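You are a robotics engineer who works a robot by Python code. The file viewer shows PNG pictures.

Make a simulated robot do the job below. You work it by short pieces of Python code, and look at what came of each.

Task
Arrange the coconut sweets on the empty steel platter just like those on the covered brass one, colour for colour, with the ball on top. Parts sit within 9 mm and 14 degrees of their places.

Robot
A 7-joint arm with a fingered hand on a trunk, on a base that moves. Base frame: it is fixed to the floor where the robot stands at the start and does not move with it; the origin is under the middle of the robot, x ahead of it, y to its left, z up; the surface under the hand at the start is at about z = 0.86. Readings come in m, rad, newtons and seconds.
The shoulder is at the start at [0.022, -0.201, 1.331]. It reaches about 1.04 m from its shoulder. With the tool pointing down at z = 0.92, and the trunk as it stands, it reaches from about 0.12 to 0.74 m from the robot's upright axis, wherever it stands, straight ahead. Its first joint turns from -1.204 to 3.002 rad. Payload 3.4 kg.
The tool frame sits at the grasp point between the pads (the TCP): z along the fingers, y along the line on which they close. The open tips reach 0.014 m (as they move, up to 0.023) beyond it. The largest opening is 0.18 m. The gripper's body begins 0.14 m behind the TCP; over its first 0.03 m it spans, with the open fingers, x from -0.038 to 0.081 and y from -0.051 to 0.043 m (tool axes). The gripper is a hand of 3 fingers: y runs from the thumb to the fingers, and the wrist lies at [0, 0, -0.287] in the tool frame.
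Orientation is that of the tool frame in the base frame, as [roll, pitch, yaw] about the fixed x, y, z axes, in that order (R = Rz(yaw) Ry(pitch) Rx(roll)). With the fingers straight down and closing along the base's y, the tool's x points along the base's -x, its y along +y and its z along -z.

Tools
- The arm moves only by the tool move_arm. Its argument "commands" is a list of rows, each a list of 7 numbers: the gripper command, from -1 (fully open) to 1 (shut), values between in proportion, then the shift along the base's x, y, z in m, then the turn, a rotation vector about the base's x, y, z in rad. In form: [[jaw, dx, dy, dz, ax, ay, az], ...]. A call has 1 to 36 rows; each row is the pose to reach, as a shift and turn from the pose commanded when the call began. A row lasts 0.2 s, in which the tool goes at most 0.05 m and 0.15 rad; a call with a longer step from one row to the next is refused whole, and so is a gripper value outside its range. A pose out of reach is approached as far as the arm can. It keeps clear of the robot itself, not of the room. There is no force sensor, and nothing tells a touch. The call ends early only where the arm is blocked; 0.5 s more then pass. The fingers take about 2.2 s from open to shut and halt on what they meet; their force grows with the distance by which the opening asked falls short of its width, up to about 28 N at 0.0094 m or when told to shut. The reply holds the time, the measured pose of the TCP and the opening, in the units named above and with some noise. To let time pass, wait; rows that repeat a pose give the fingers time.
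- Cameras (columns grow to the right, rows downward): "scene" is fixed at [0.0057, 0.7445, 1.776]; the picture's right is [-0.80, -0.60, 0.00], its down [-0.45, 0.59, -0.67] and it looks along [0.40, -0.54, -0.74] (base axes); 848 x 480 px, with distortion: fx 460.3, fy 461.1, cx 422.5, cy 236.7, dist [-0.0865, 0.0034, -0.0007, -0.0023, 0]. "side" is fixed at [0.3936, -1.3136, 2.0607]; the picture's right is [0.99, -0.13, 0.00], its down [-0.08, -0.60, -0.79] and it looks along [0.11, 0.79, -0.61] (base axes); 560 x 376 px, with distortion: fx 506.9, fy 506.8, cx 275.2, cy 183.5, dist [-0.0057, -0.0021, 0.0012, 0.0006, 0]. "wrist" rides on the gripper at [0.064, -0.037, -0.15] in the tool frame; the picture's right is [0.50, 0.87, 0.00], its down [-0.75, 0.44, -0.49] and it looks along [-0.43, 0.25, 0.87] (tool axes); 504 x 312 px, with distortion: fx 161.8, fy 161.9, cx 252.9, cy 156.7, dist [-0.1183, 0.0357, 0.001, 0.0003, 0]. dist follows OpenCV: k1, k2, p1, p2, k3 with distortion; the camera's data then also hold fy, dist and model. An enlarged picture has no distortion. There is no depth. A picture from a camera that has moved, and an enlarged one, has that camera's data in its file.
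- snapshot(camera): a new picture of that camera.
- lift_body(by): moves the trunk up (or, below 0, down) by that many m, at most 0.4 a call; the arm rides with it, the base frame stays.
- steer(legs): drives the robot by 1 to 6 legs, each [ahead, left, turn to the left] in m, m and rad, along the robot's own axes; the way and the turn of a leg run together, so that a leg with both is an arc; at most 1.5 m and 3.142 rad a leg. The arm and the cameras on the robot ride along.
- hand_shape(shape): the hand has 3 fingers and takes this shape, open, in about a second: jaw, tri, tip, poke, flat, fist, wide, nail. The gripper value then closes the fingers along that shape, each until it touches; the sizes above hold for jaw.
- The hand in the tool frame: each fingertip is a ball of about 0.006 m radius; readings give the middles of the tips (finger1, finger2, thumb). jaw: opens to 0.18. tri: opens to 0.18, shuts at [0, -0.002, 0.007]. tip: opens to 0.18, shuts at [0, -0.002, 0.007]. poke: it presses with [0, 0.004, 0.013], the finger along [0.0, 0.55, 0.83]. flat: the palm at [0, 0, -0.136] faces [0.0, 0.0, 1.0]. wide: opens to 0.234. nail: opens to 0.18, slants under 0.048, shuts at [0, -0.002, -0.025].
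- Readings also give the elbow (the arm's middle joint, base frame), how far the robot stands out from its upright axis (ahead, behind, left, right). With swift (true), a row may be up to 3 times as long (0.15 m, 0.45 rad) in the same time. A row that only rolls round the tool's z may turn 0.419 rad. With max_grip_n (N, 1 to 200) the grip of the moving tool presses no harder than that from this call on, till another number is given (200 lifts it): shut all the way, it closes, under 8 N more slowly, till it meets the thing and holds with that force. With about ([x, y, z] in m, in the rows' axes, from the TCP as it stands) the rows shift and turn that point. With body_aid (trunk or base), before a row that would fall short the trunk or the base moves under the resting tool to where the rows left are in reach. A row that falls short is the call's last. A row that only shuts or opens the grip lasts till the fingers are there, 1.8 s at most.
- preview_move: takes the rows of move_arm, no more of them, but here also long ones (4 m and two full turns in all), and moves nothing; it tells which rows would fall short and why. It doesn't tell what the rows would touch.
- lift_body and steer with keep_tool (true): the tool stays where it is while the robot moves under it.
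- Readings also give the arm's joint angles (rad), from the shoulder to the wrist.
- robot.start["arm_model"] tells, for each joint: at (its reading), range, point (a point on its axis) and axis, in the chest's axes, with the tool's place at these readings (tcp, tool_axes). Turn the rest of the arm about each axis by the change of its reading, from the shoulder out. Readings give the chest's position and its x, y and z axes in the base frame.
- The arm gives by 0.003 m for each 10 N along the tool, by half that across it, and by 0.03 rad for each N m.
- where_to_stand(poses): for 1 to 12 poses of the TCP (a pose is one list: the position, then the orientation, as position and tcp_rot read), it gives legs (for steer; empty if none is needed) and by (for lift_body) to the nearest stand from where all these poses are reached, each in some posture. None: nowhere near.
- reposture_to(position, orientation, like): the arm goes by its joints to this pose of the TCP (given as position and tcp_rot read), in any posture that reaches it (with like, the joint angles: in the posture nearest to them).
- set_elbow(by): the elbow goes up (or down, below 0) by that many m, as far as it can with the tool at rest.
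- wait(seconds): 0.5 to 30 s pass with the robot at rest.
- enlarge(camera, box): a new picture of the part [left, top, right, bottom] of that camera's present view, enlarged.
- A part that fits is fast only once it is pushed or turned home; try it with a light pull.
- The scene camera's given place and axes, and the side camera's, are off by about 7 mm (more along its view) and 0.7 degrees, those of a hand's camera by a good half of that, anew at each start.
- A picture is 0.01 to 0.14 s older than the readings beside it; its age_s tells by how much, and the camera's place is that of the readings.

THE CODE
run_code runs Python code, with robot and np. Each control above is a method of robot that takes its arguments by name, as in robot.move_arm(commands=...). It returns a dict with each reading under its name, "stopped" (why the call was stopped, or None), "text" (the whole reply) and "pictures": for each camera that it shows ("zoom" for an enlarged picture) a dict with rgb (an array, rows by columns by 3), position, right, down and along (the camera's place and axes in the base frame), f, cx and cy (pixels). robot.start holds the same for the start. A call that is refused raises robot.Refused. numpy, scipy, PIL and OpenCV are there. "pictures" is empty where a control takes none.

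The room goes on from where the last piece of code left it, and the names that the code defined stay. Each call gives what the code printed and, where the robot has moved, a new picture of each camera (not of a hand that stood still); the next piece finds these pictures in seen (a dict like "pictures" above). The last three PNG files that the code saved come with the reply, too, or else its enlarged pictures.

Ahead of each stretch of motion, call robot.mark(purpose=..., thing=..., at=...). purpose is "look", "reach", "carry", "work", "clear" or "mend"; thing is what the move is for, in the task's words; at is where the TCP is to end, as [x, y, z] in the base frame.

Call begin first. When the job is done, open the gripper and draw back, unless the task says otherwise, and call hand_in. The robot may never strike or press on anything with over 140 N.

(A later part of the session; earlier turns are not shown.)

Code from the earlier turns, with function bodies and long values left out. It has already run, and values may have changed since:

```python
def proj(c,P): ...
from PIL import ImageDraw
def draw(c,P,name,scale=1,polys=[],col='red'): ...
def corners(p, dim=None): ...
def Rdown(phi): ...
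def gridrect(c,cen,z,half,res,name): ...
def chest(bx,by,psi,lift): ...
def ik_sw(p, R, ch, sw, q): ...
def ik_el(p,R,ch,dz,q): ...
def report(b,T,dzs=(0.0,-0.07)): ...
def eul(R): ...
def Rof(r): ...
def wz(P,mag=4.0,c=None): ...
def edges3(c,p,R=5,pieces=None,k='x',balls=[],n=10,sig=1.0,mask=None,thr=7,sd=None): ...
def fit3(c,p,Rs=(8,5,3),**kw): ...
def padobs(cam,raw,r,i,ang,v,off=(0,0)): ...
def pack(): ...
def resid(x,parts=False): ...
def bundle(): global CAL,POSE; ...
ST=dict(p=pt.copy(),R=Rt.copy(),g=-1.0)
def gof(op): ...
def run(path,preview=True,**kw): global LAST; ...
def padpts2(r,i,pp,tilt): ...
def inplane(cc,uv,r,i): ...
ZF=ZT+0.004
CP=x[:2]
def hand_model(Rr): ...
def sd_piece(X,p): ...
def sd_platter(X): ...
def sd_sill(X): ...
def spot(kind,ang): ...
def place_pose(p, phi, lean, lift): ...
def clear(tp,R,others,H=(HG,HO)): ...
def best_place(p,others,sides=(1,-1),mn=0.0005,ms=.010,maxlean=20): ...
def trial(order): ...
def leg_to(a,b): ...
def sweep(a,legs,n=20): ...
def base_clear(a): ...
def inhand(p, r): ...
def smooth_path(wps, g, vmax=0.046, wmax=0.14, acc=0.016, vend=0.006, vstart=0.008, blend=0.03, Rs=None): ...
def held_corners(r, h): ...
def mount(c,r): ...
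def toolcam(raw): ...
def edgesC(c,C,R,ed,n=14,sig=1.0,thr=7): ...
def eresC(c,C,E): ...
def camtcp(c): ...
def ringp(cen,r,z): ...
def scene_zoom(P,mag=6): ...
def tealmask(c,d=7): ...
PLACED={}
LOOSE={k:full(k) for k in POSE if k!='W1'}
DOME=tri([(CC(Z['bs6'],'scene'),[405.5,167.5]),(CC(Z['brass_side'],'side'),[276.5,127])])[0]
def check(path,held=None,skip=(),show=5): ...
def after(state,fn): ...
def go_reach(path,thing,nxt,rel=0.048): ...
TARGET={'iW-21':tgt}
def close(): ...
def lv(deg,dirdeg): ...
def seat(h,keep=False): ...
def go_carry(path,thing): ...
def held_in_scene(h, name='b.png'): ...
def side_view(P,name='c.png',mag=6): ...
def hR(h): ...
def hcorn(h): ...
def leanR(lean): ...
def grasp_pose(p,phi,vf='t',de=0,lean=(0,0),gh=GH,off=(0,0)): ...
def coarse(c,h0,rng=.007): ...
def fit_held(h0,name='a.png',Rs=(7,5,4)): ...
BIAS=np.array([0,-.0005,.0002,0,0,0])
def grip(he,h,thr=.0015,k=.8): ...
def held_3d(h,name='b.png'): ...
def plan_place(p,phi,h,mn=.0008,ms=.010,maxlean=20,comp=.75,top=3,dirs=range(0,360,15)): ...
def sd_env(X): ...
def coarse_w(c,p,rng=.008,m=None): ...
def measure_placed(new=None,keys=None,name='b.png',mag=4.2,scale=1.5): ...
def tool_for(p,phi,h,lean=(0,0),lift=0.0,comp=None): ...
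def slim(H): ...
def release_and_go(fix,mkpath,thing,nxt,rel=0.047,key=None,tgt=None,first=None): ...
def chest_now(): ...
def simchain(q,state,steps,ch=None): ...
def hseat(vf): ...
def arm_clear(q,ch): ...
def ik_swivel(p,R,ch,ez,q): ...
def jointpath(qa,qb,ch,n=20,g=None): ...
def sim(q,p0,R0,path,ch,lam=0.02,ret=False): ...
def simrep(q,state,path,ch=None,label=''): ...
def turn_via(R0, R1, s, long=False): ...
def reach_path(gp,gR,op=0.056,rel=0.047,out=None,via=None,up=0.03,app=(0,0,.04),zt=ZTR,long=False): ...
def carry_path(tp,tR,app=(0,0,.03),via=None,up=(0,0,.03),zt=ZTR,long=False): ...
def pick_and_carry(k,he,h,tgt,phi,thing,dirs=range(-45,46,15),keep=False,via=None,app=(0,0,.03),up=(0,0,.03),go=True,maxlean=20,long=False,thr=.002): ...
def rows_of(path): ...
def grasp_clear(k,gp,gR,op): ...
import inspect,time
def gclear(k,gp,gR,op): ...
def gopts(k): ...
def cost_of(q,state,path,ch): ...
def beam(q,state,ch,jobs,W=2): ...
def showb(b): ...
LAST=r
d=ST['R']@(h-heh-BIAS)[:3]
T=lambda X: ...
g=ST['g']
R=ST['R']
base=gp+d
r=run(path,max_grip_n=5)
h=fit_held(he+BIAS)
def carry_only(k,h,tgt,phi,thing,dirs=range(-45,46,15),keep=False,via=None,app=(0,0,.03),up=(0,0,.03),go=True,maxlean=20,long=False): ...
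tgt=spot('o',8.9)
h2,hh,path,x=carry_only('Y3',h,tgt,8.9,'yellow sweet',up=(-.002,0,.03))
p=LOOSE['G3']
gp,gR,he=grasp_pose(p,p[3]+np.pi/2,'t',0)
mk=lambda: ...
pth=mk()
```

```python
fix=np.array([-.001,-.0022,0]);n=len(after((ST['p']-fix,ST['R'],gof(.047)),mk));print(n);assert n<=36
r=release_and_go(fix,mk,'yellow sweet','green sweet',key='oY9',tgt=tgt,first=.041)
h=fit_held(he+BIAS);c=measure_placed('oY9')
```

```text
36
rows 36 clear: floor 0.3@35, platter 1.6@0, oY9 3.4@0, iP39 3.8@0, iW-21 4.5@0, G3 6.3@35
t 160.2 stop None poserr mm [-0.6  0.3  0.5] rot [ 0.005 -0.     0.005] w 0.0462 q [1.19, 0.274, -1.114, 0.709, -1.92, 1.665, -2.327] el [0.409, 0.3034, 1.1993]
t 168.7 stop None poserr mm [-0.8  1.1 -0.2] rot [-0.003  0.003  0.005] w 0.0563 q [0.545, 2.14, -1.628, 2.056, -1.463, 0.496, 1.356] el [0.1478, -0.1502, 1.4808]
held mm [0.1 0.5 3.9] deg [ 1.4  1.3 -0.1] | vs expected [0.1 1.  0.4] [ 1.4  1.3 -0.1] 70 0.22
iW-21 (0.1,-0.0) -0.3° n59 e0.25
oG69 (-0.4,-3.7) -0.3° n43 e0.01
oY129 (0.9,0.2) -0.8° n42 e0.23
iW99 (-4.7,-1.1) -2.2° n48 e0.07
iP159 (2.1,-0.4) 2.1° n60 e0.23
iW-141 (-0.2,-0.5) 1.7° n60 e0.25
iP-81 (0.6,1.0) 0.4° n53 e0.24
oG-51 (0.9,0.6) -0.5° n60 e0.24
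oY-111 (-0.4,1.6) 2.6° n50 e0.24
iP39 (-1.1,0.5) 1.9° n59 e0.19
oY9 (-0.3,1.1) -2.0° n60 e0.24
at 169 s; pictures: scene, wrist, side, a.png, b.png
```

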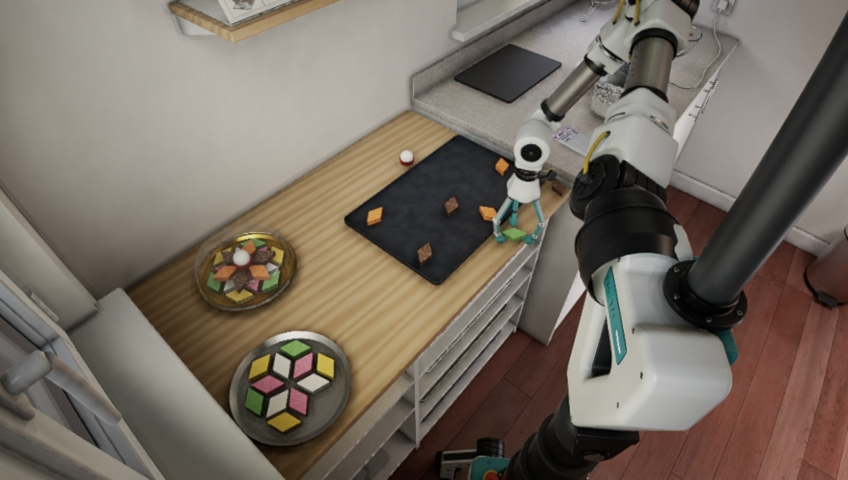

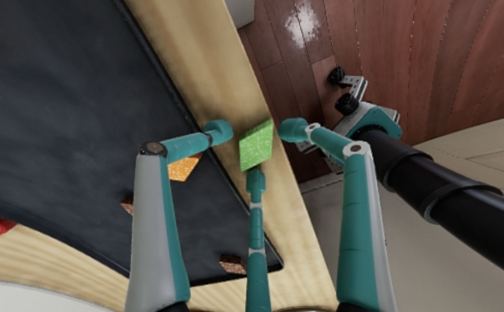

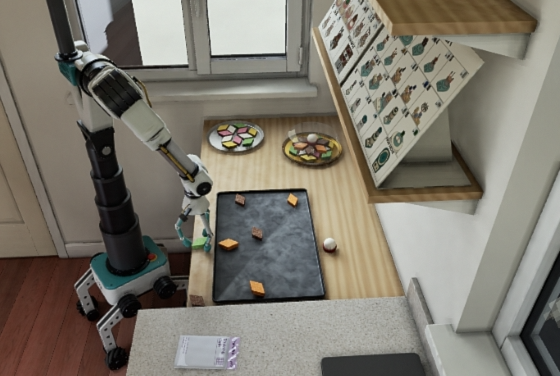

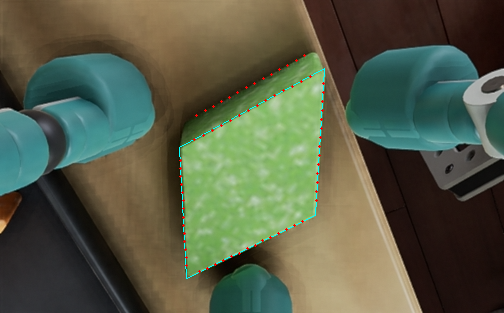

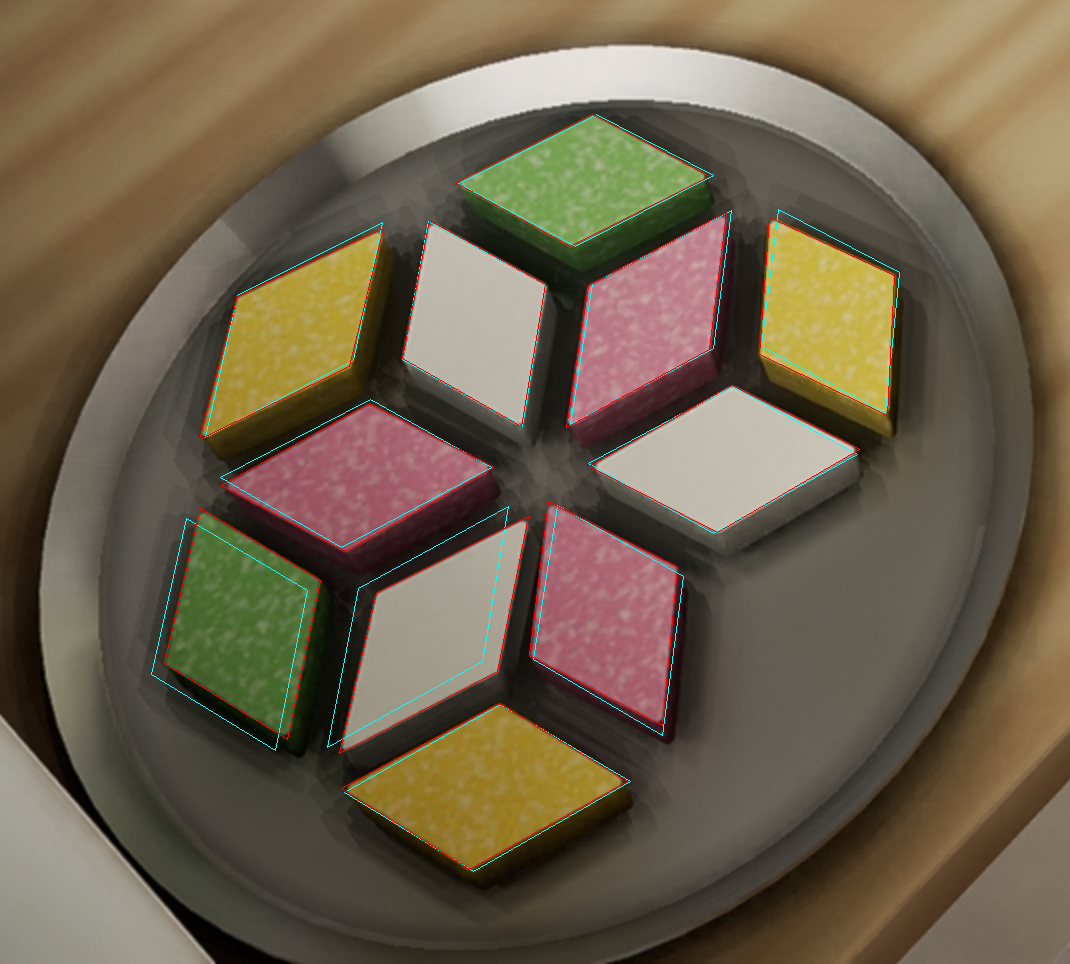

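```python
tgt=spot('o',-171.1)
robot.mark(purpose='reach',thing='green sweet',at=[float(v) for v in gp])
h=grip(he,h,thr=.002)
h2,hh,path,x=carry_only('G3',h,tgt,-171.1,'green sweet',via=[(.385,.2)])
```

```text
t 170.2 stop None poserr mm [-0.8  1.3 -0.2] rot [-0.001  0.002  0.005] w 0.0374 q [0.545, 2.14, -1.627, 2.056, -1.463, 0.496, 1.358] el [0.1478, -0.1502, 1.4808]
[[0.0217, 0.0131, 0.0071], [-0.0212, 0.0124, 0.0069], [0.0007, -0.0241, 0.0069]]
held mm [0.6 0.9 3.8] deg [1.8 1.8 0.4] | vs expected [0.6 1.4 0.3] [1.8 1.8 0.4] 70 0.25
lean 13 dir 0 lift 0.5 fall 4.7 clr [ 1.5  1.3 93.7]
rows 22 clear: platter 0.4@20, iP159 0.9@20, floor 1.4@0, iW-141 1.8@20, tray 14.8@0, oY-111 20.3@21, oY129 21.6@19
 end q [ 0.89  0.44 -1.08  1.81 -2.39  1.81  1.43] | margins [1.6  0.33 0.94 0.2  0.48 0.09 1.23] min|J6| 0.50 room [0.298 0.465 0.124] dq 0.19 err 0.001 rows 21
t 175.8 stop None poserr mm [1.9 0.6 0.4] rot [-0.002 -0.007  0.002] w 0.0366 q [1.004, 0.476, -1.23, 1.808, -2.292, 1.728, 1.518] el [0.4004, 0.2163, 1.1431]
[[0.0224, 0.0118, 0.0064], [-0.0205, 0.0128, 0.0072], [0.0004, -0.0252, 0.0062]]
held mm [ 0.9 -0.6  4. ] deg [0.  0.7 0.4] | vs expected [ 0.3 -1.5  0.2] [-1.8 -1.1 -0.1] 66 0.33
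fixed cams: held off mm [ 3.6  0.3 -0.4] yaw -0.6 [25, 13] 0.26
at 176 s; pictures: scene, wrist, side, a.png, b.png
```

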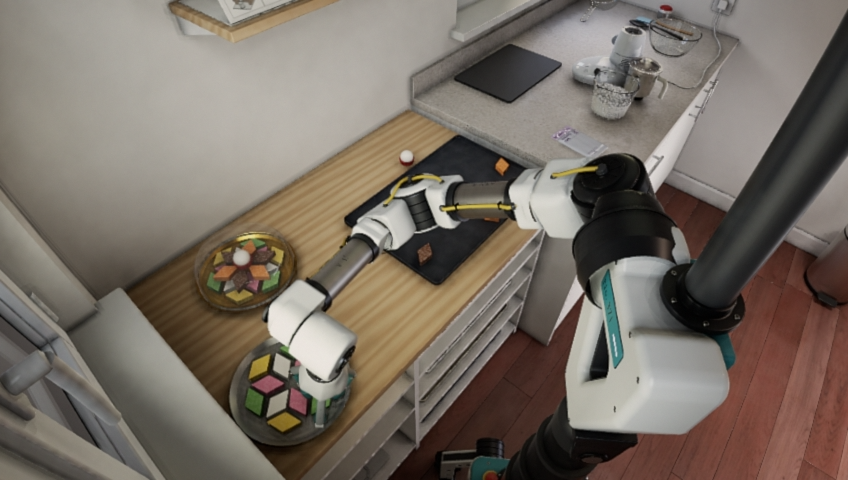

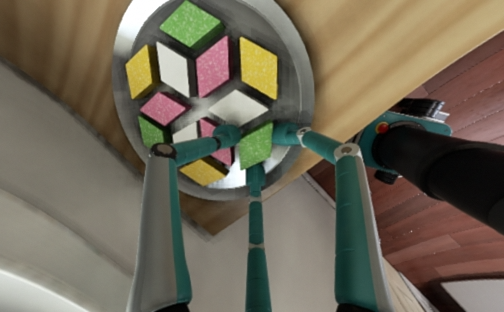

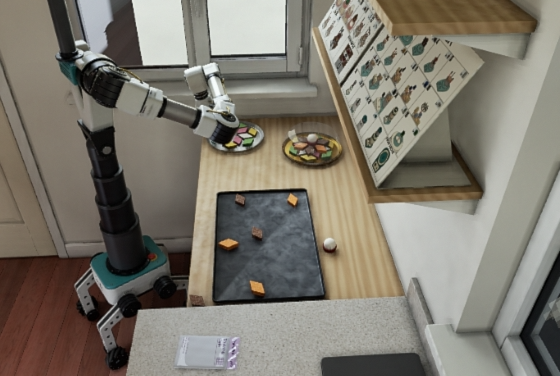

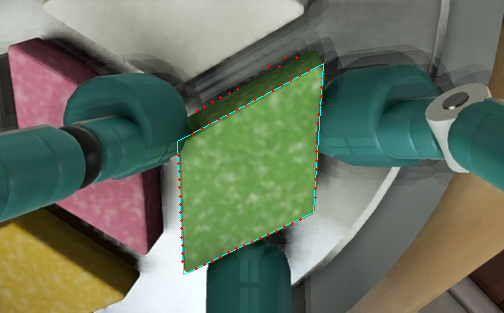

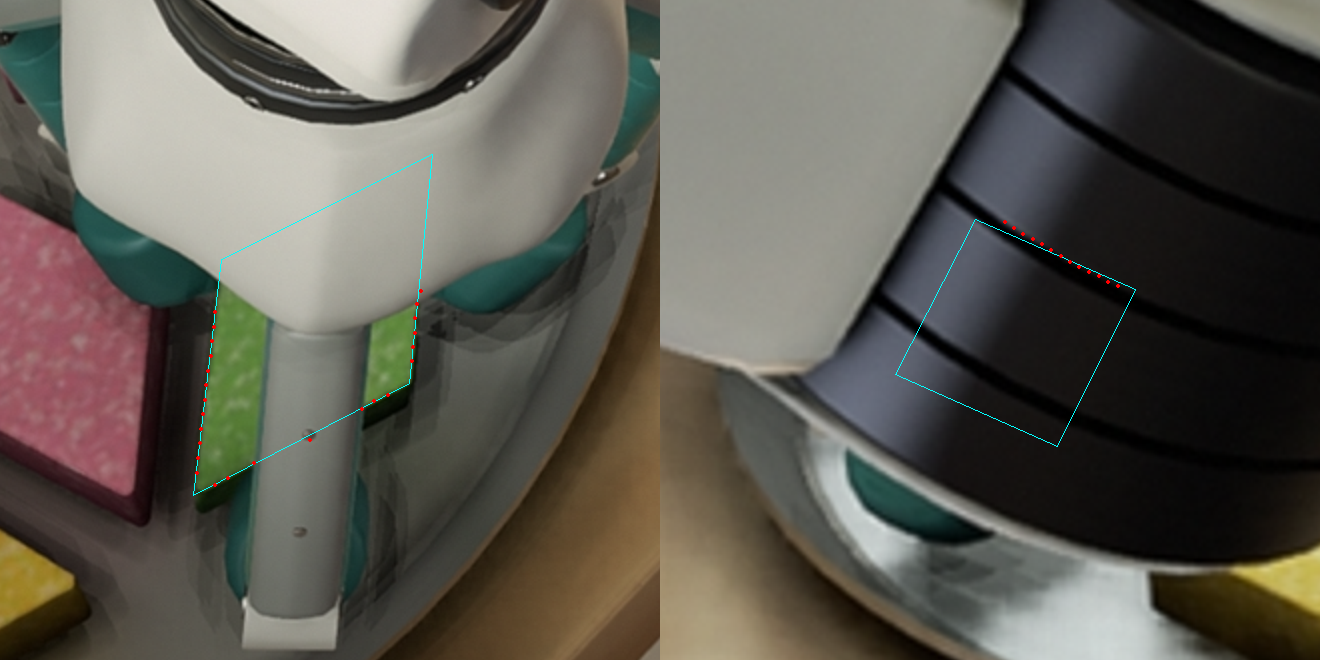

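```python
q=np.array(LAST['joint angles']);st=(ST['p'],ST['R'],gof(.047));ch=chest_now();t0=time.time()
keys=['uO69','uB129','uB9','uO-171','uO-51','uB-111']
out=[]
for Os in(['O1','O2','O3'],['O2','O1','O3'],['O3','O1','O2']):
    for Bs in(['B1','B2','B3'],['B2','B1','B3']):
        jb=list(zip([Os[0],Bs[0],Bs[1],Os[1],Os[2],Bs[2]],keys));b=beam(q,st,ch,jb,W=2);out.append(b);print([j[0] for j in jb],round(b[0]),round(time.time()-t0))
out.sort(key=lambda b:b[0]);showb(out[0]);print();showb(out[1])
```

```text
['O1', 'B1', 'B2', 'O2', 'O3', 'B3'] 256 11
['O1', 'B2', 'B1', 'O2', 'O3', 'B3'] 267 24
['O2', 'B1', 'B2', 'O1', 'O3', 'B3'] 279 40
['O2', 'B2', 'B1', 'O1', 'O3', 'B3'] 290 55
['O3', 'B1', 'B2', 'O1', 'O2', 'B3'] 278 67
['O3', 'B2', 'B1', 'O1', 'O2', 'B3'] 289 77
    ('O1', -1, -5, False, 26) [0.15, 6.0, 0.88, 0.117, 0.16, 26.0] [ 0.81  1.84 -1.81  1.04 -0.76  0.92  2.01]
    ('uO69', 158.9, 0, False, 26) [0.3, 6.0, 0.93, 0.055, 0.14, 26.0] [ 1.12  0.36 -1.14  1.21 -2.02  1.62  1.62]
    ('B1', -1, -9, False, 27) [0.26, 2.0, 0.73, 0.055, 0.17, 27.0] [ 1.08  2.19 -2.13  1.37 -0.91  0.77  1.87]
    ('uB129', 218.9, 0, True, 29) [0.17, 4.0, 0.7, 0.106, 0.15, 29.0] [ 1.1   0.48 -1.26  1.64 -2.17  1.53  0.9 ]
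    ('B2', 1, 0, False, 21) [0.42, 6.0, 0.94, 0.106, 0.12, 21.0] [ 0.83  1.81 -1.46  1.6  -1.39  0.94 -0.14]
    ('uB9', -81.1, 0, False, 20) [0.59, 6.0, 0.95, 0.147, 0.11, 20.0] [ 1.12  0.61 -1.22  1.36 -1.84  1.36 -0.54]
    ('O2', 1, 9, False, 21) [0.47, 2.0, 0.8, 0.147, 0.12, 21.0] [ 0.9   2.02 -1.69  1.78 -1.37  0.8  -1.45]
    ('uO-171', -81.1, 0, False, 21) [0.39, 4.0, 0.81, 0.175, 0.12, 21.0] [ 1.06  0.67 -1.23  1.67 -1.91  1.38 -0.29]
    ('O3', 1, 0, False, 19) [0.55, 6.0, 1.33, 0.142, 0.1, 19.0] [ 0.9   1.31 -1.11  1.25 -1.68  1.33  0.37]
    ('uO-51', -141.1, 0, False, 16) [0.5, 6.0, 1.34, 0.136, 0.1, 16.0] [ 1.08  0.68 -1.21  1.67 -2.11  1.46  0.75]
    ('B3', 1, 0, False, 15) [0.48, 6.0, 1.13, 0.176, 0.11, 15.0] [ 0.81  1.62 -1.26  1.94 -1.72  1.13  0.56]
    ('uB-111', 158.9, 0, False, 15) [0.47, 4.0, 1.14, 0.201, 0.18, 15.0] [ 1.01  0.72 -1.16  1.81 -2.11  1.47  1.86]

    ('O1', -1, -5, False, 26) [0.15, 6.0, 0.88, 0.117, 0.16, 26.0] [ 0.81  1.84 -1.81  1.04 -0.76  0.92  2.01]
    ('uO69', 158.9, 0, False, 26) [0.3, 6.0, 0.93, 0.055, 0.14, 26.0] [ 1.12  0.36 -1.14  1.21 -2.02  1.62  1.62]
    ('B2', 1, 0, False, 21) [0.31, 6.0, 0.92, 0.055, 0.19, 21.0] [ 0.75  1.82 -1.4   1.6  -1.37  0.92 -0.14]
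    ('uB129', 218.9, 0, False, 21) [0.38, 6.0, 0.93, 0.107, 0.12, 21.0] [ 1.06  0.47 -1.19  1.64 -2.21  1.56  0.87]
    ('B1', -1, -9, True, 30) [0.18, 4.0, 0.61, 0.107, 0.16, 30.0] [ 1.01  2.17 -2.13  1.38 -0.82  0.73  1.82]
    ('uB9', -81.1, 0, True, 36) [0.26, 2.0, 0.74, 0.147, 0.16, 36.0] [ 1.12  0.61 -1.22  1.36 -1.84  1.36 -0.54]
    ('O2', 1, 9, False, 21) [0.47, 2.0, 0.8, 0.147, 0.12, 21.0] [ 0.91  2.02 -1.69  1.78 -1.37  0.8  -1.45]
    ('uO-171', -81.1, 0, False, 21) [0.39, 4.0, 0.81, 0.175, 0.12, 21.0] [ 1.06  0.67 -1.24  1.67 -1.91  1.38 -0.29]
    ('O3', 1, 0, False, 19) [0.55, 6.0, 1.33, 0.142, 0.1, 19.0] [ 0.9   1.31 -1.11  1.25 -1.67  1.33  0.37]
    ('uO-51', -141.1, 0, False, 16) [0.5, 6.0, 1.34, 0.136, 0.1, 16.0] [ 1.08  0.68 -1.21  1.67 -2.11  1.46  0.75]
    ('B3', 1, 0, False, 15) [0.48, 6.0, 1.13, 0.176, 0.11, 15.0] [ 0.81  1.62 -1.26  1.94 -1.72  1.13  0.56]
    ('uB-111', 158.9, 0, False, 15) [0.47, 4.0, 1.14, 0.201, 0.18, 15.0] [ 1.01  0.72 -1.16  1.81 -2.11  1.47  1.86]
at 176 s; pictures: none, as the robot has not moved
```

```python
p=LOOSE['O1'];gp,gR,he=grasp_pose(p,p[3]-np.pi/2,'t',-3)
print({k:round(v*1e3,1) for k,v in grasp_clear('O1',gp,gR,.056).items() if v<.04})
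mk=lambda:reach_path(gp,gR);simrep(LAST['joint angles'],(ST['p'],ST['R']),mk())
r=release_and_go(np.array([.0025,0,0]),mk,'green sweet','orange sweet',key='oG-171',tgt=tgt,first=.040,rel=.046)
h=fit_held(he+BIAS);c=measure_placed('oG-171')
```

```text
{'tray': np.float64(4.8), 'counter': np.float64(39.6), 'O1': np.float64(6.0)}
 end q [ 0.81  1.84 -1.81  1.05 -0.77  0.91  1.98] | margins [1.74 0.52 0.76 0.28 0.58 0.15 0.62] min|J6| 0.87 room [0.227 0.373 0.117] dq 0.16 err 0.001 rows 26
rows 26 clear: floor 0.3@25, platter 2.5@0, oG-171 3.5@0, iP159 4.0@0, tray 4.0@25, iW-141 4.9@0
t 177.0 stop None poserr mm [ 0.5  0.5 -0.4] rot [-0.002 -0.007  0.002] w 0.0444 q [1.002, 0.475, -1.23, 1.813, -2.293, 1.733, 1.524] el [0.4006, 0.2168, 1.1416]
t 183.4 stop None poserr mm [-1.3  1.   0.4] rot [0.004 0.007 0.004] w 0.0548 q [0.848, 1.861, -1.803, 1.082, -0.826, 0.916, 2.019] el [0.1912, -0.1661, 1.3788]
held mm [0.6 0.6 3.4] deg [-0.4 -0.4 -2.7] | vs expected [-0.7  1.2 -0.1] [-0.4 -0.4  0.3] 70 0.24
iW-21 (0.1,-0.0) -0.3° n59 e0.25
oG69 (-0.4,-3.7) -0.3° n42 e0.06
oY129 (0.9,0.2) -0.8° n41 e0.23
iW99 (-4.7,-1.2) -2.2° n46 e0.17
iP159 (2.2,-0.4) 2.1° n54 e0.03
iW-141 (-0.2,-0.5) 1.6° n60 e0.23
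iP-81 (0.6,1.1) 0.4° n51 e0.23
oG-51 (0.9,0.6) -0.5° n60 e0.21
oY-111 (-0.4,1.6) 2.6° n50 e0.24
iP39 (-1.1,0.5) 1.9° n59 e0.22
oY9 (-0.3,1.1) -2.0° n60 e0.23
oG-171 (0.7,-0.9) 0.0° n43 e0.03
at 183 s; pictures: scene, wrist, side, a.png, b.png
```

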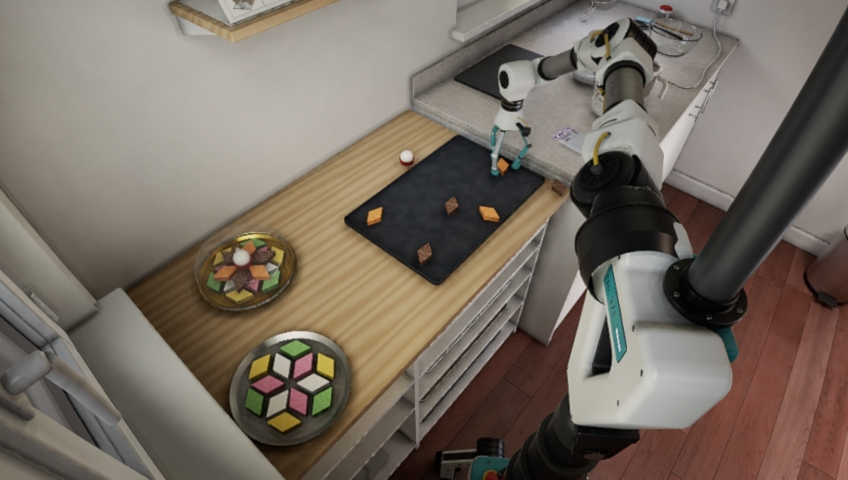

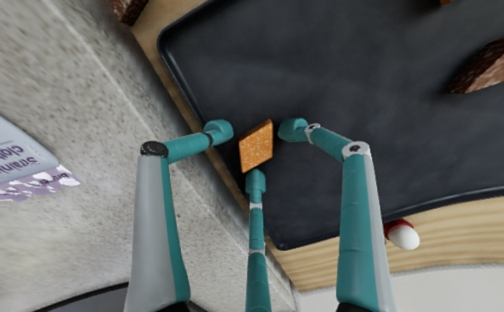

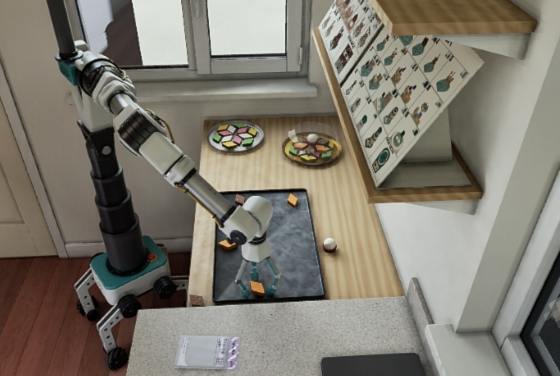

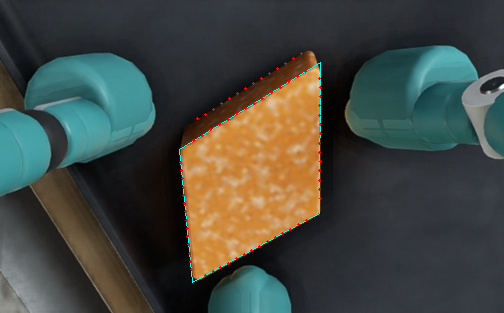

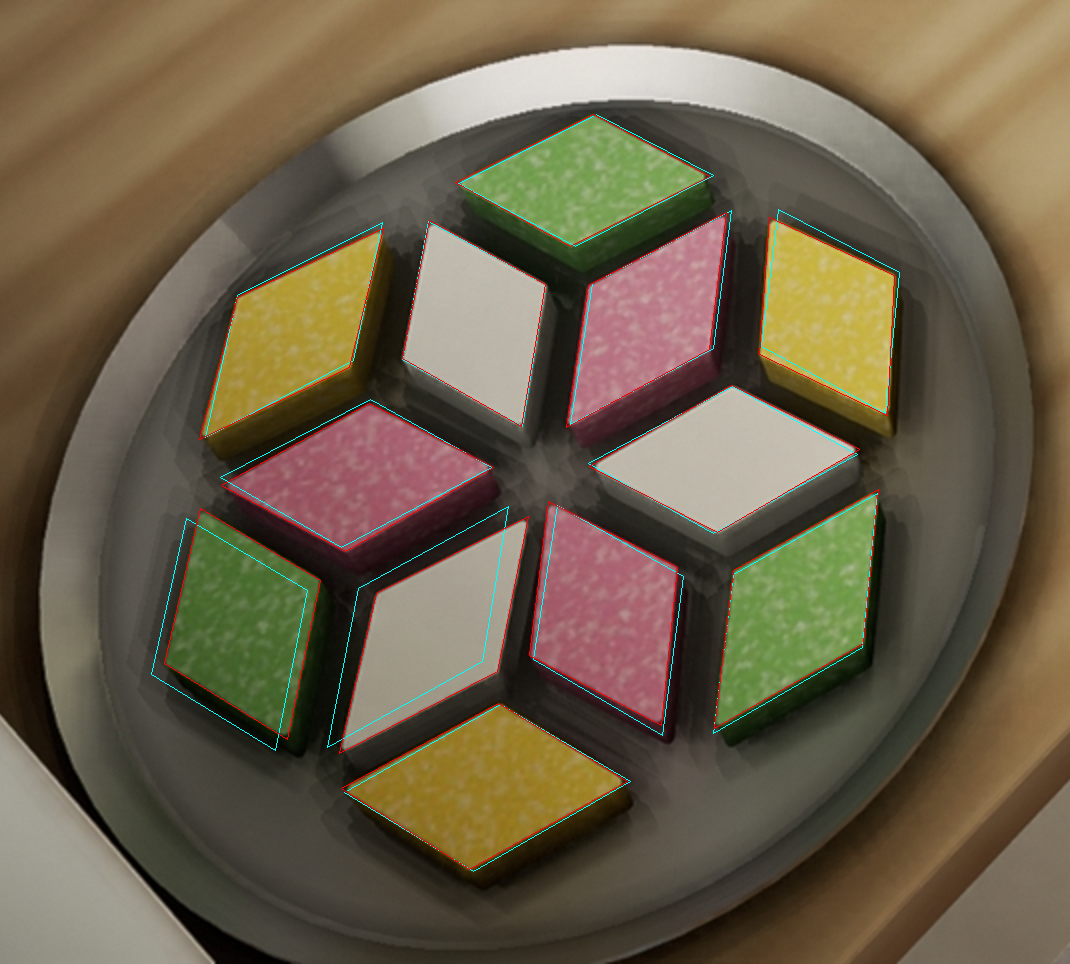

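```python
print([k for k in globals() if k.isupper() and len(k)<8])
print(DOME)
c1=scene_zoom(np.r_[DOME[:2],ZF+.02],4.2);c2=scene_zoom(np.r_[CP,ZF+.02],4.2)
sh=np.r_[np.array(DOME[:2])-CP,0,0]
im=draw(c1,None,None,2,polys=[corners(spot('u',a)+sh)[:4] for a in(8.9,68.9,128.9,-171.1,-111.1,-51.1)]);d=ImageDraw.Draw(im)
for k,t in TARGET.items():
    P=t[:3]+sh[:3]
    if k[0]=='i': P=P+np.r_[(t[:2]-CP)/.0467*.02,0]
    u,v=proj(c1,P)[0]*2;d.text((u-15,v-5),k,fill='white')
for a,n in((8.9,'B'),(128.9,'B'),(-111.1,'B'),(68.9,'O'),(-171.1,'O'),(-51.1,'O')):
    u,v=proj(c1,(spot('u',a)+sh)[:3])[0]*2;d.text((u-10,v-5),n+str(round(a)),fill='cyan')
im.crop((330,0,1400,964)).save('a.png');side_view(np.r_[DOME[:2],ZF+.02],'b.png')
```

```text
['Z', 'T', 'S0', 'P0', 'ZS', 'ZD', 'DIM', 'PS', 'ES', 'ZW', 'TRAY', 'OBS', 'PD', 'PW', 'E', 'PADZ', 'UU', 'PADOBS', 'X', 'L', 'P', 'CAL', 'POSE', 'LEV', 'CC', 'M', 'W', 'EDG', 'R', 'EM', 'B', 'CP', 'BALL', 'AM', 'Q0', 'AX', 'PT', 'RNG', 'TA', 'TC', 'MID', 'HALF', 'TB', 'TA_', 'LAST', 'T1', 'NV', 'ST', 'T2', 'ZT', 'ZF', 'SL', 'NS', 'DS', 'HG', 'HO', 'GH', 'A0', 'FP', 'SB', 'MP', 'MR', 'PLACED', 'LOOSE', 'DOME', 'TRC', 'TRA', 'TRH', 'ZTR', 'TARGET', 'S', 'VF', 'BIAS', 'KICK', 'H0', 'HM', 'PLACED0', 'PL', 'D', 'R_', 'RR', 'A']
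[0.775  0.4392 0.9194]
at 183 s; pictures: a.png, b.png
```

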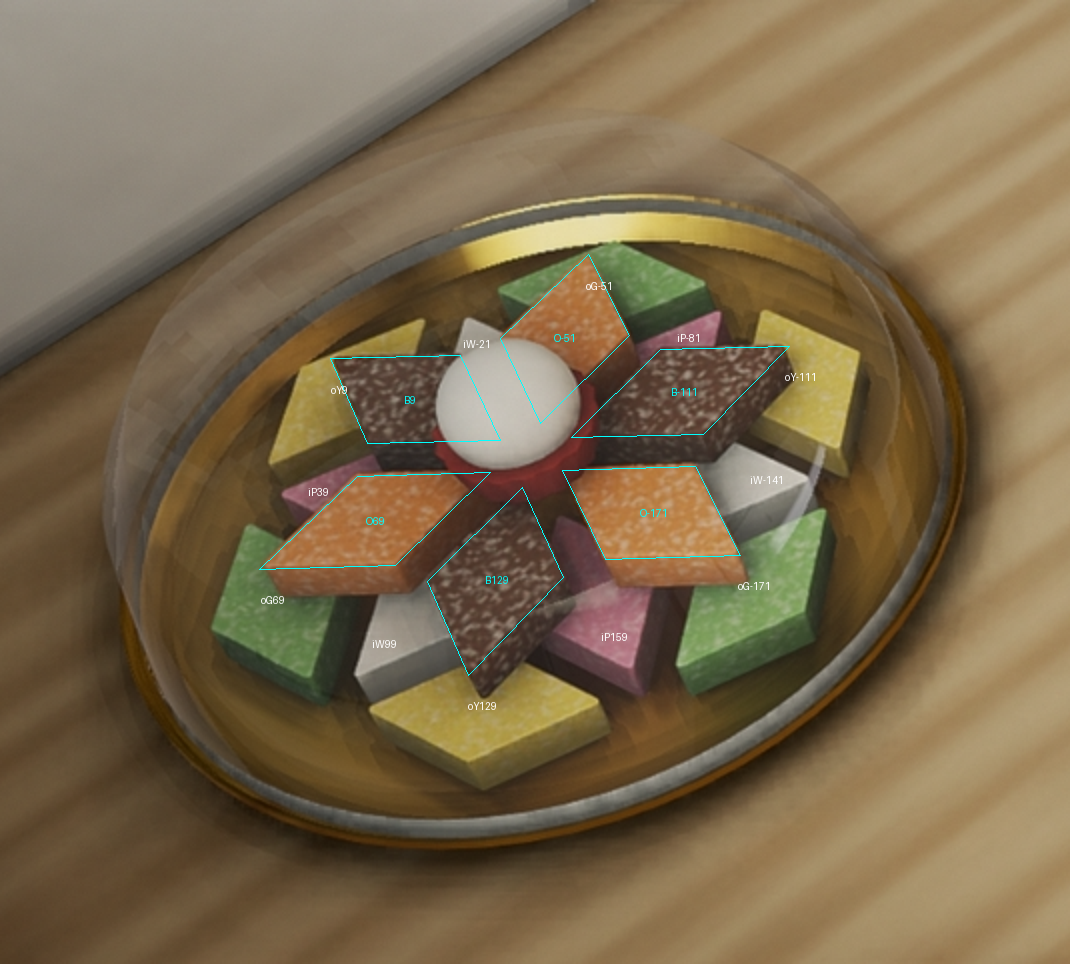

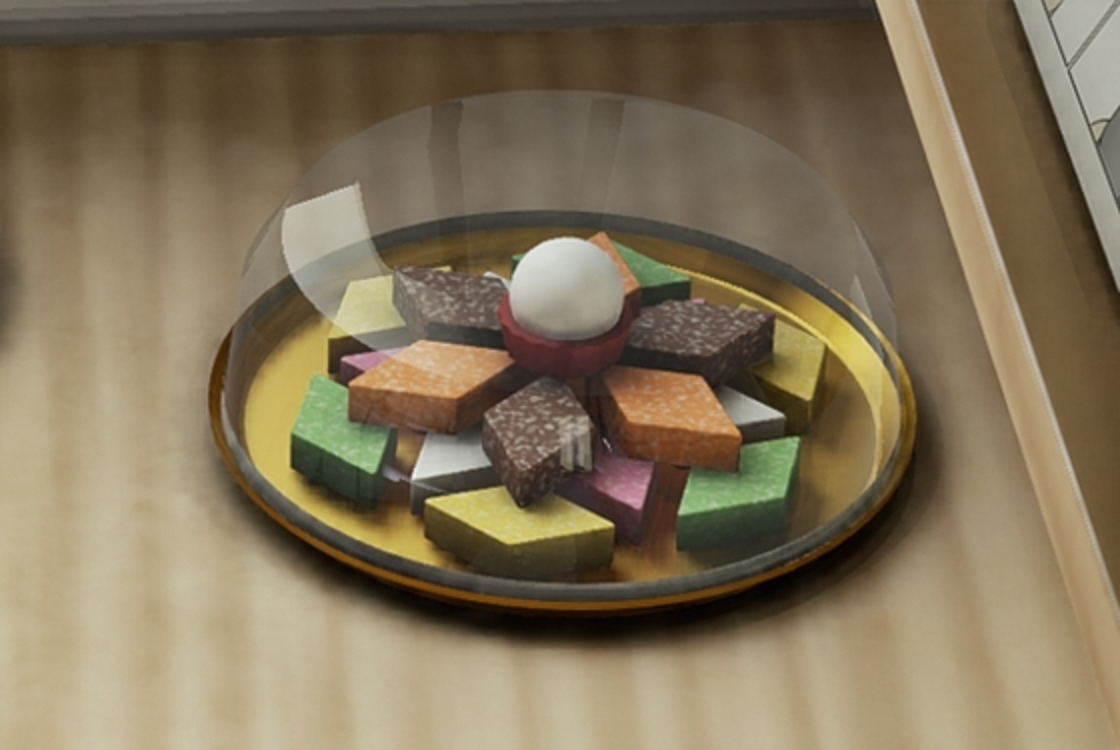

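```python
exec(inspect.getsource(carry_only).replace('long=False):','long=False,mn=.0008):').replace('maxlean=maxlean)','maxlean=maxlean,mn=mn)').replace('def carry_only','def carry2'))
tgt=spot('u',68.9)
robot.mark(purpose='reach',thing='orange sweet',at=[float(v) for v in gp])
h=grip(he,h,thr=.002)
h2,hh,path,x=carry2('O1',h,tgt,158.9,'orange sweet',dirs=range(0,360,30),mn=.0018,maxlean=8,go=False)
```

```text
t 184.6 stop None poserr mm [-1.3  0.9  0.3] rot [0.004 0.007 0.004] w 0.0365 q [0.848, 1.861, -1.803, 1.08, -0.826, 0.916, 2.019] el [0.1919, -0.164, 1.3739]
[[0.0213, 0.0114, 0.0069], [-0.0228, 0.0143, 0.0071], [-0.0007, -0.0228, 0.0065]]
held mm [-0.3  0.8  3.4] deg [ 0.1 -0.2 -2.9] | vs expected [-1.6  1.4 -0.2] [ 0.1 -0.2  0.1] 69 0.23
lean 3 dir 150 lift 1.0 fall 1.9 clr [ 2.  16.9 10.4]
rows 27 clear: iP39 1.0@25, iW99 1.3@25, floor 1.5@0, oG69 2.7@25, iP159 3.8@26, oY9 8.2@26, tray 9.0@0
 end q [ 1.13  0.36 -1.16  1.2  -2.01  1.61  1.67] | margins [1.81 0.56 0.78 0.58 0.86 0.31 0.68] min|J6| 0.93 room [0.206 0.359 0.06 ] dq 0.13 err 0.000 rows 26
not carried []
at 185 s; pictures: scene, wrist, side, a.png
```

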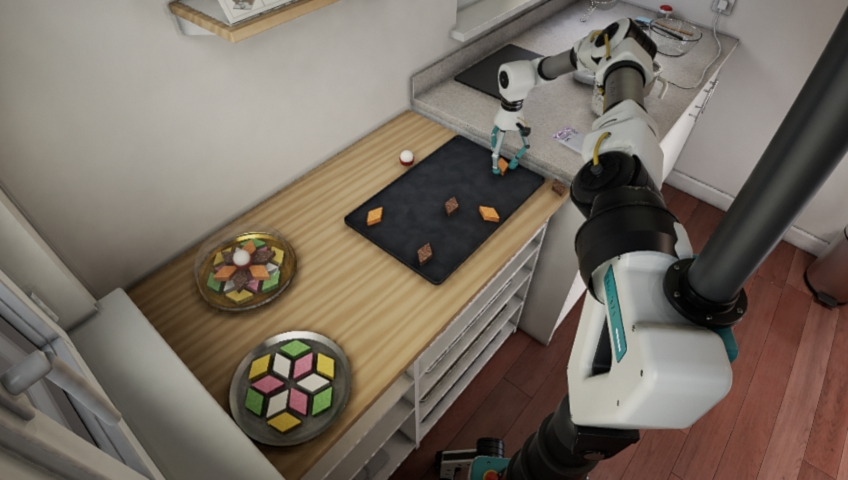

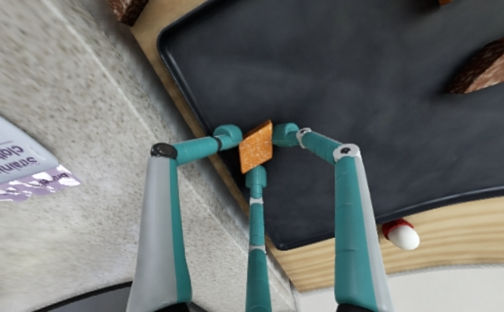

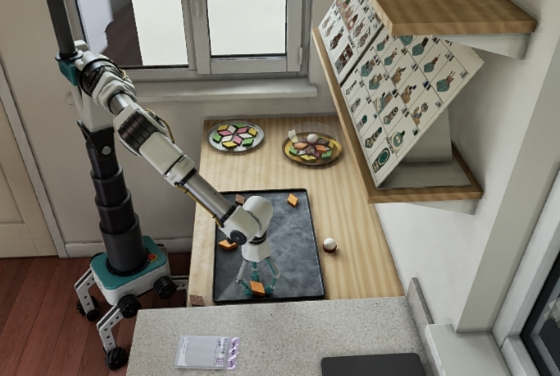

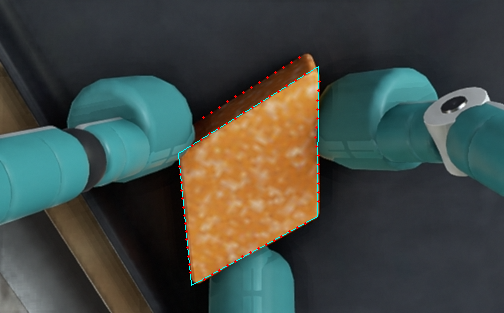

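```python
b=check(path,held=hh,show=12);go_carry(path,'orange sweet');h2=fit_held(h);x=held_3d(hh)
```

```text
rows 26 clear: iP39 1.0@25, iW99 1.3@25, floor 1.5@0, oG69 2.7@25, iP159 6.5@25, tray 9.0@0, sill 11.1@23, oY9 11.4@25, platter 15.9@25, iW-21 18.0@25, iW-141 22.4@25, iP-81 23.2@25
t 191.0 stop None poserr mm [-0.5  0.2 -0.2] rot [-0.004 -0.003  0.002] w 0.0362 q [1.141, 0.375, -1.182, 1.215, -1.99, 1.595, 1.682] el [0.4117, 0.2623, 1.1826]
[[0.0198, 0.0108, 0.0066], [-0.0218, 0.012, 0.0072], [-0.0001, -0.0239, 0.0068]]
held mm [-1.3 -0.7  4.3] deg [-0.1  0.2 -4. ] | vs expected [-1.  -1.5  1. ] [-0.2  0.4 -1.1] 69 0.25
fixed cams: held off mm [ 3.5 -0.2  0.5] yaw 1.3 [41, 27] 0.24
at 191 s; pictures: scene, wrist, side, a.png, b.png
```

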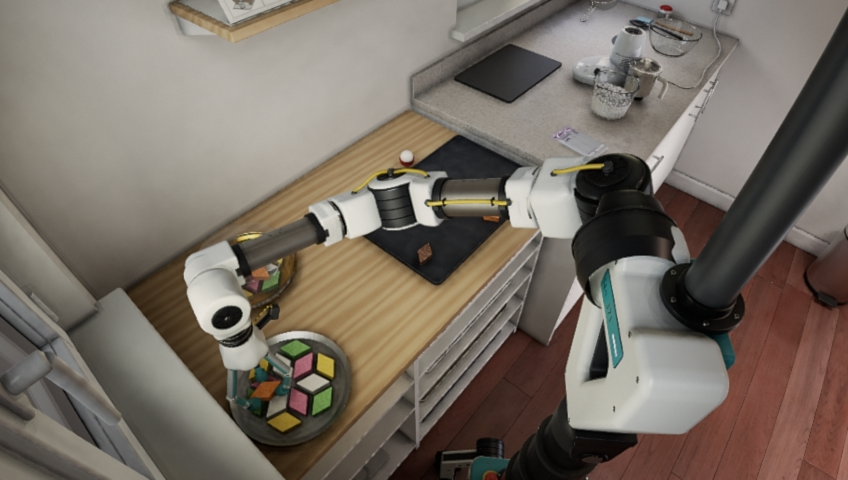

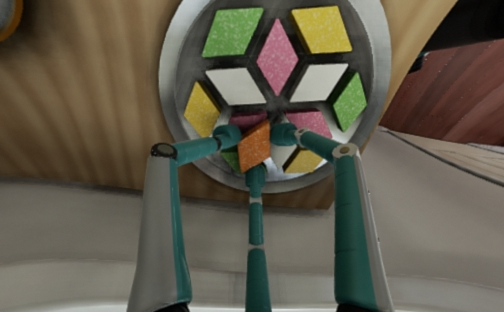

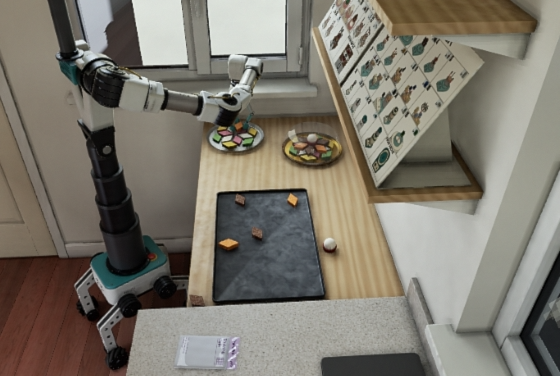

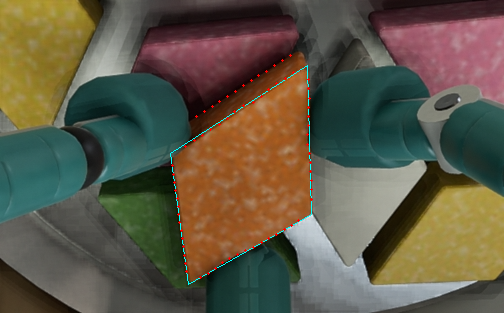

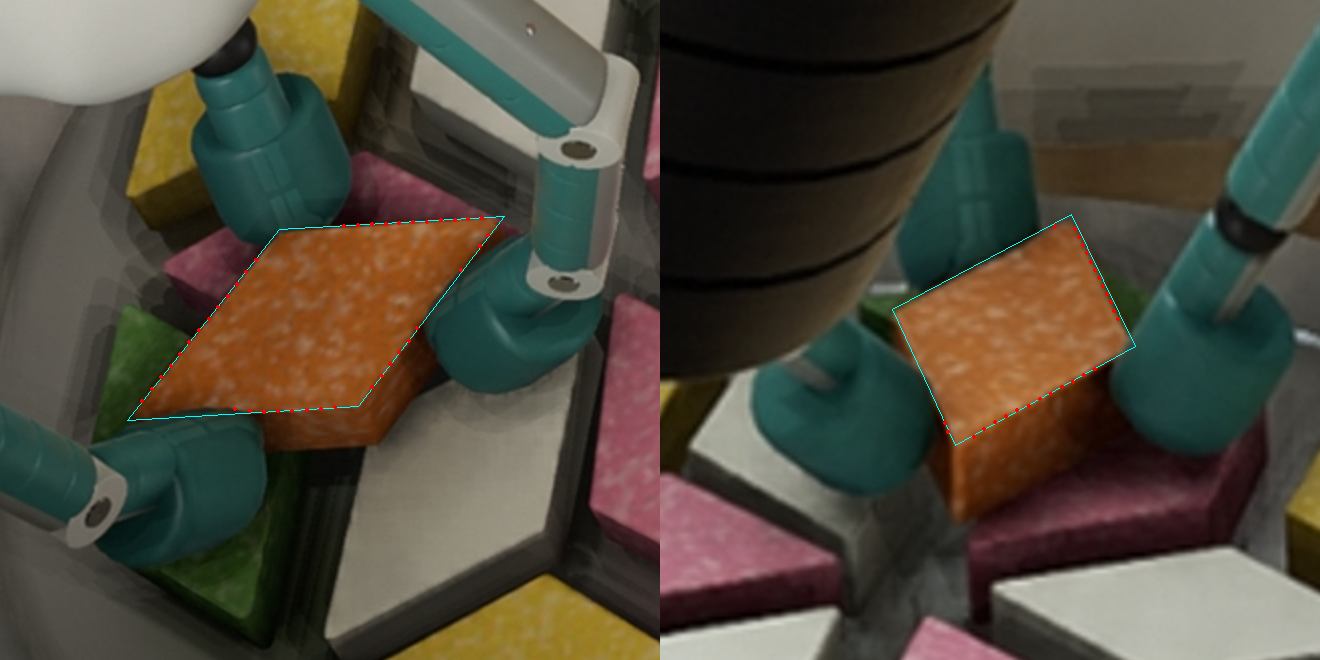

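```python
p=LOOSE['B1']
for de in(-9,-7,-5):
    for op in(.048,.052):
        gp,gR,he=grasp_pose(p,p[3]-np.pi/2,'t',de);print(de,op,{k:round(float(v)*1e3,1) for k,v in grasp_clear('B1',gp,gR,op).items() if v<.04})
gp,gR,he=grasp_pose(p,p[3]-np.pi/2,'t',-7)
for via in(None,[(.40,.15)]):
    pth=reach_path(gp,gR,op=.05,via=via,out=(0,-.003,.03),app=(0,.006,.05),zt=.955);simrep(LAST['joint angles'],(ST['p'],ST['R']),pth);check(pth,show=7)
c=scene_zoom(p[:3],6);draw(c,None,'a.png',2,polys=[corners(p)[:4]]);side_view(p[:3],'b.png')
```

```text
-9 0.048 {'tray': 5.7, 'counter': 4.0, 'B1': 2.1}
-9 0.052 {'tray': 5.3, 'counter': 2.9, 'B1': 3.7}
-7 0.048 {'tray': 4.3, 'counter': 3.4, 'B1': 2.3}
-7 0.052 {'tray': 3.8, 'counter': 2.3, 'B1': 3.9}
-5 0.048 {'tray': 3.0, 'counter': 2.9, 'B1': 2.5}
-5 0.052 {'tray': 2.4, 'counter': 1.7, 'B1': 4.2}
 end q [ 1.14  2.21 -2.12  1.37 -0.99  0.81  1.87] | margins [1.8  0.23 0.44 0.32 0.88 0.3  0.48] min|J6| 0.80 room [0.24  0.368 0.057] dq 0.16 err 0.000 rows 28
rows 28 clear: floor 0.0@27, counter 2.1@27, B1 2.7@27, tray 3.2@27, iW99 3.5@0, iP39 4.3@0, iP159 5.0@0
 end q [ 1.14  2.21 -2.12  1.37 -0.98  0.81  1.87] | margins [1.8  0.24 0.44 0.36 0.88 0.3  0.52] min|J6| 0.81 room [0.233 0.368 0.057] dq 0.15 err 0.000 rows 28
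rows 28 clear: floor 0.0@27, counter 2.1@27, B1 2.7@27, tray 3.2@27, iW99 3.5@0, iP39 4.3@0, iP159 5.0@0
at 191 s; pictures: a.png, b.png
```

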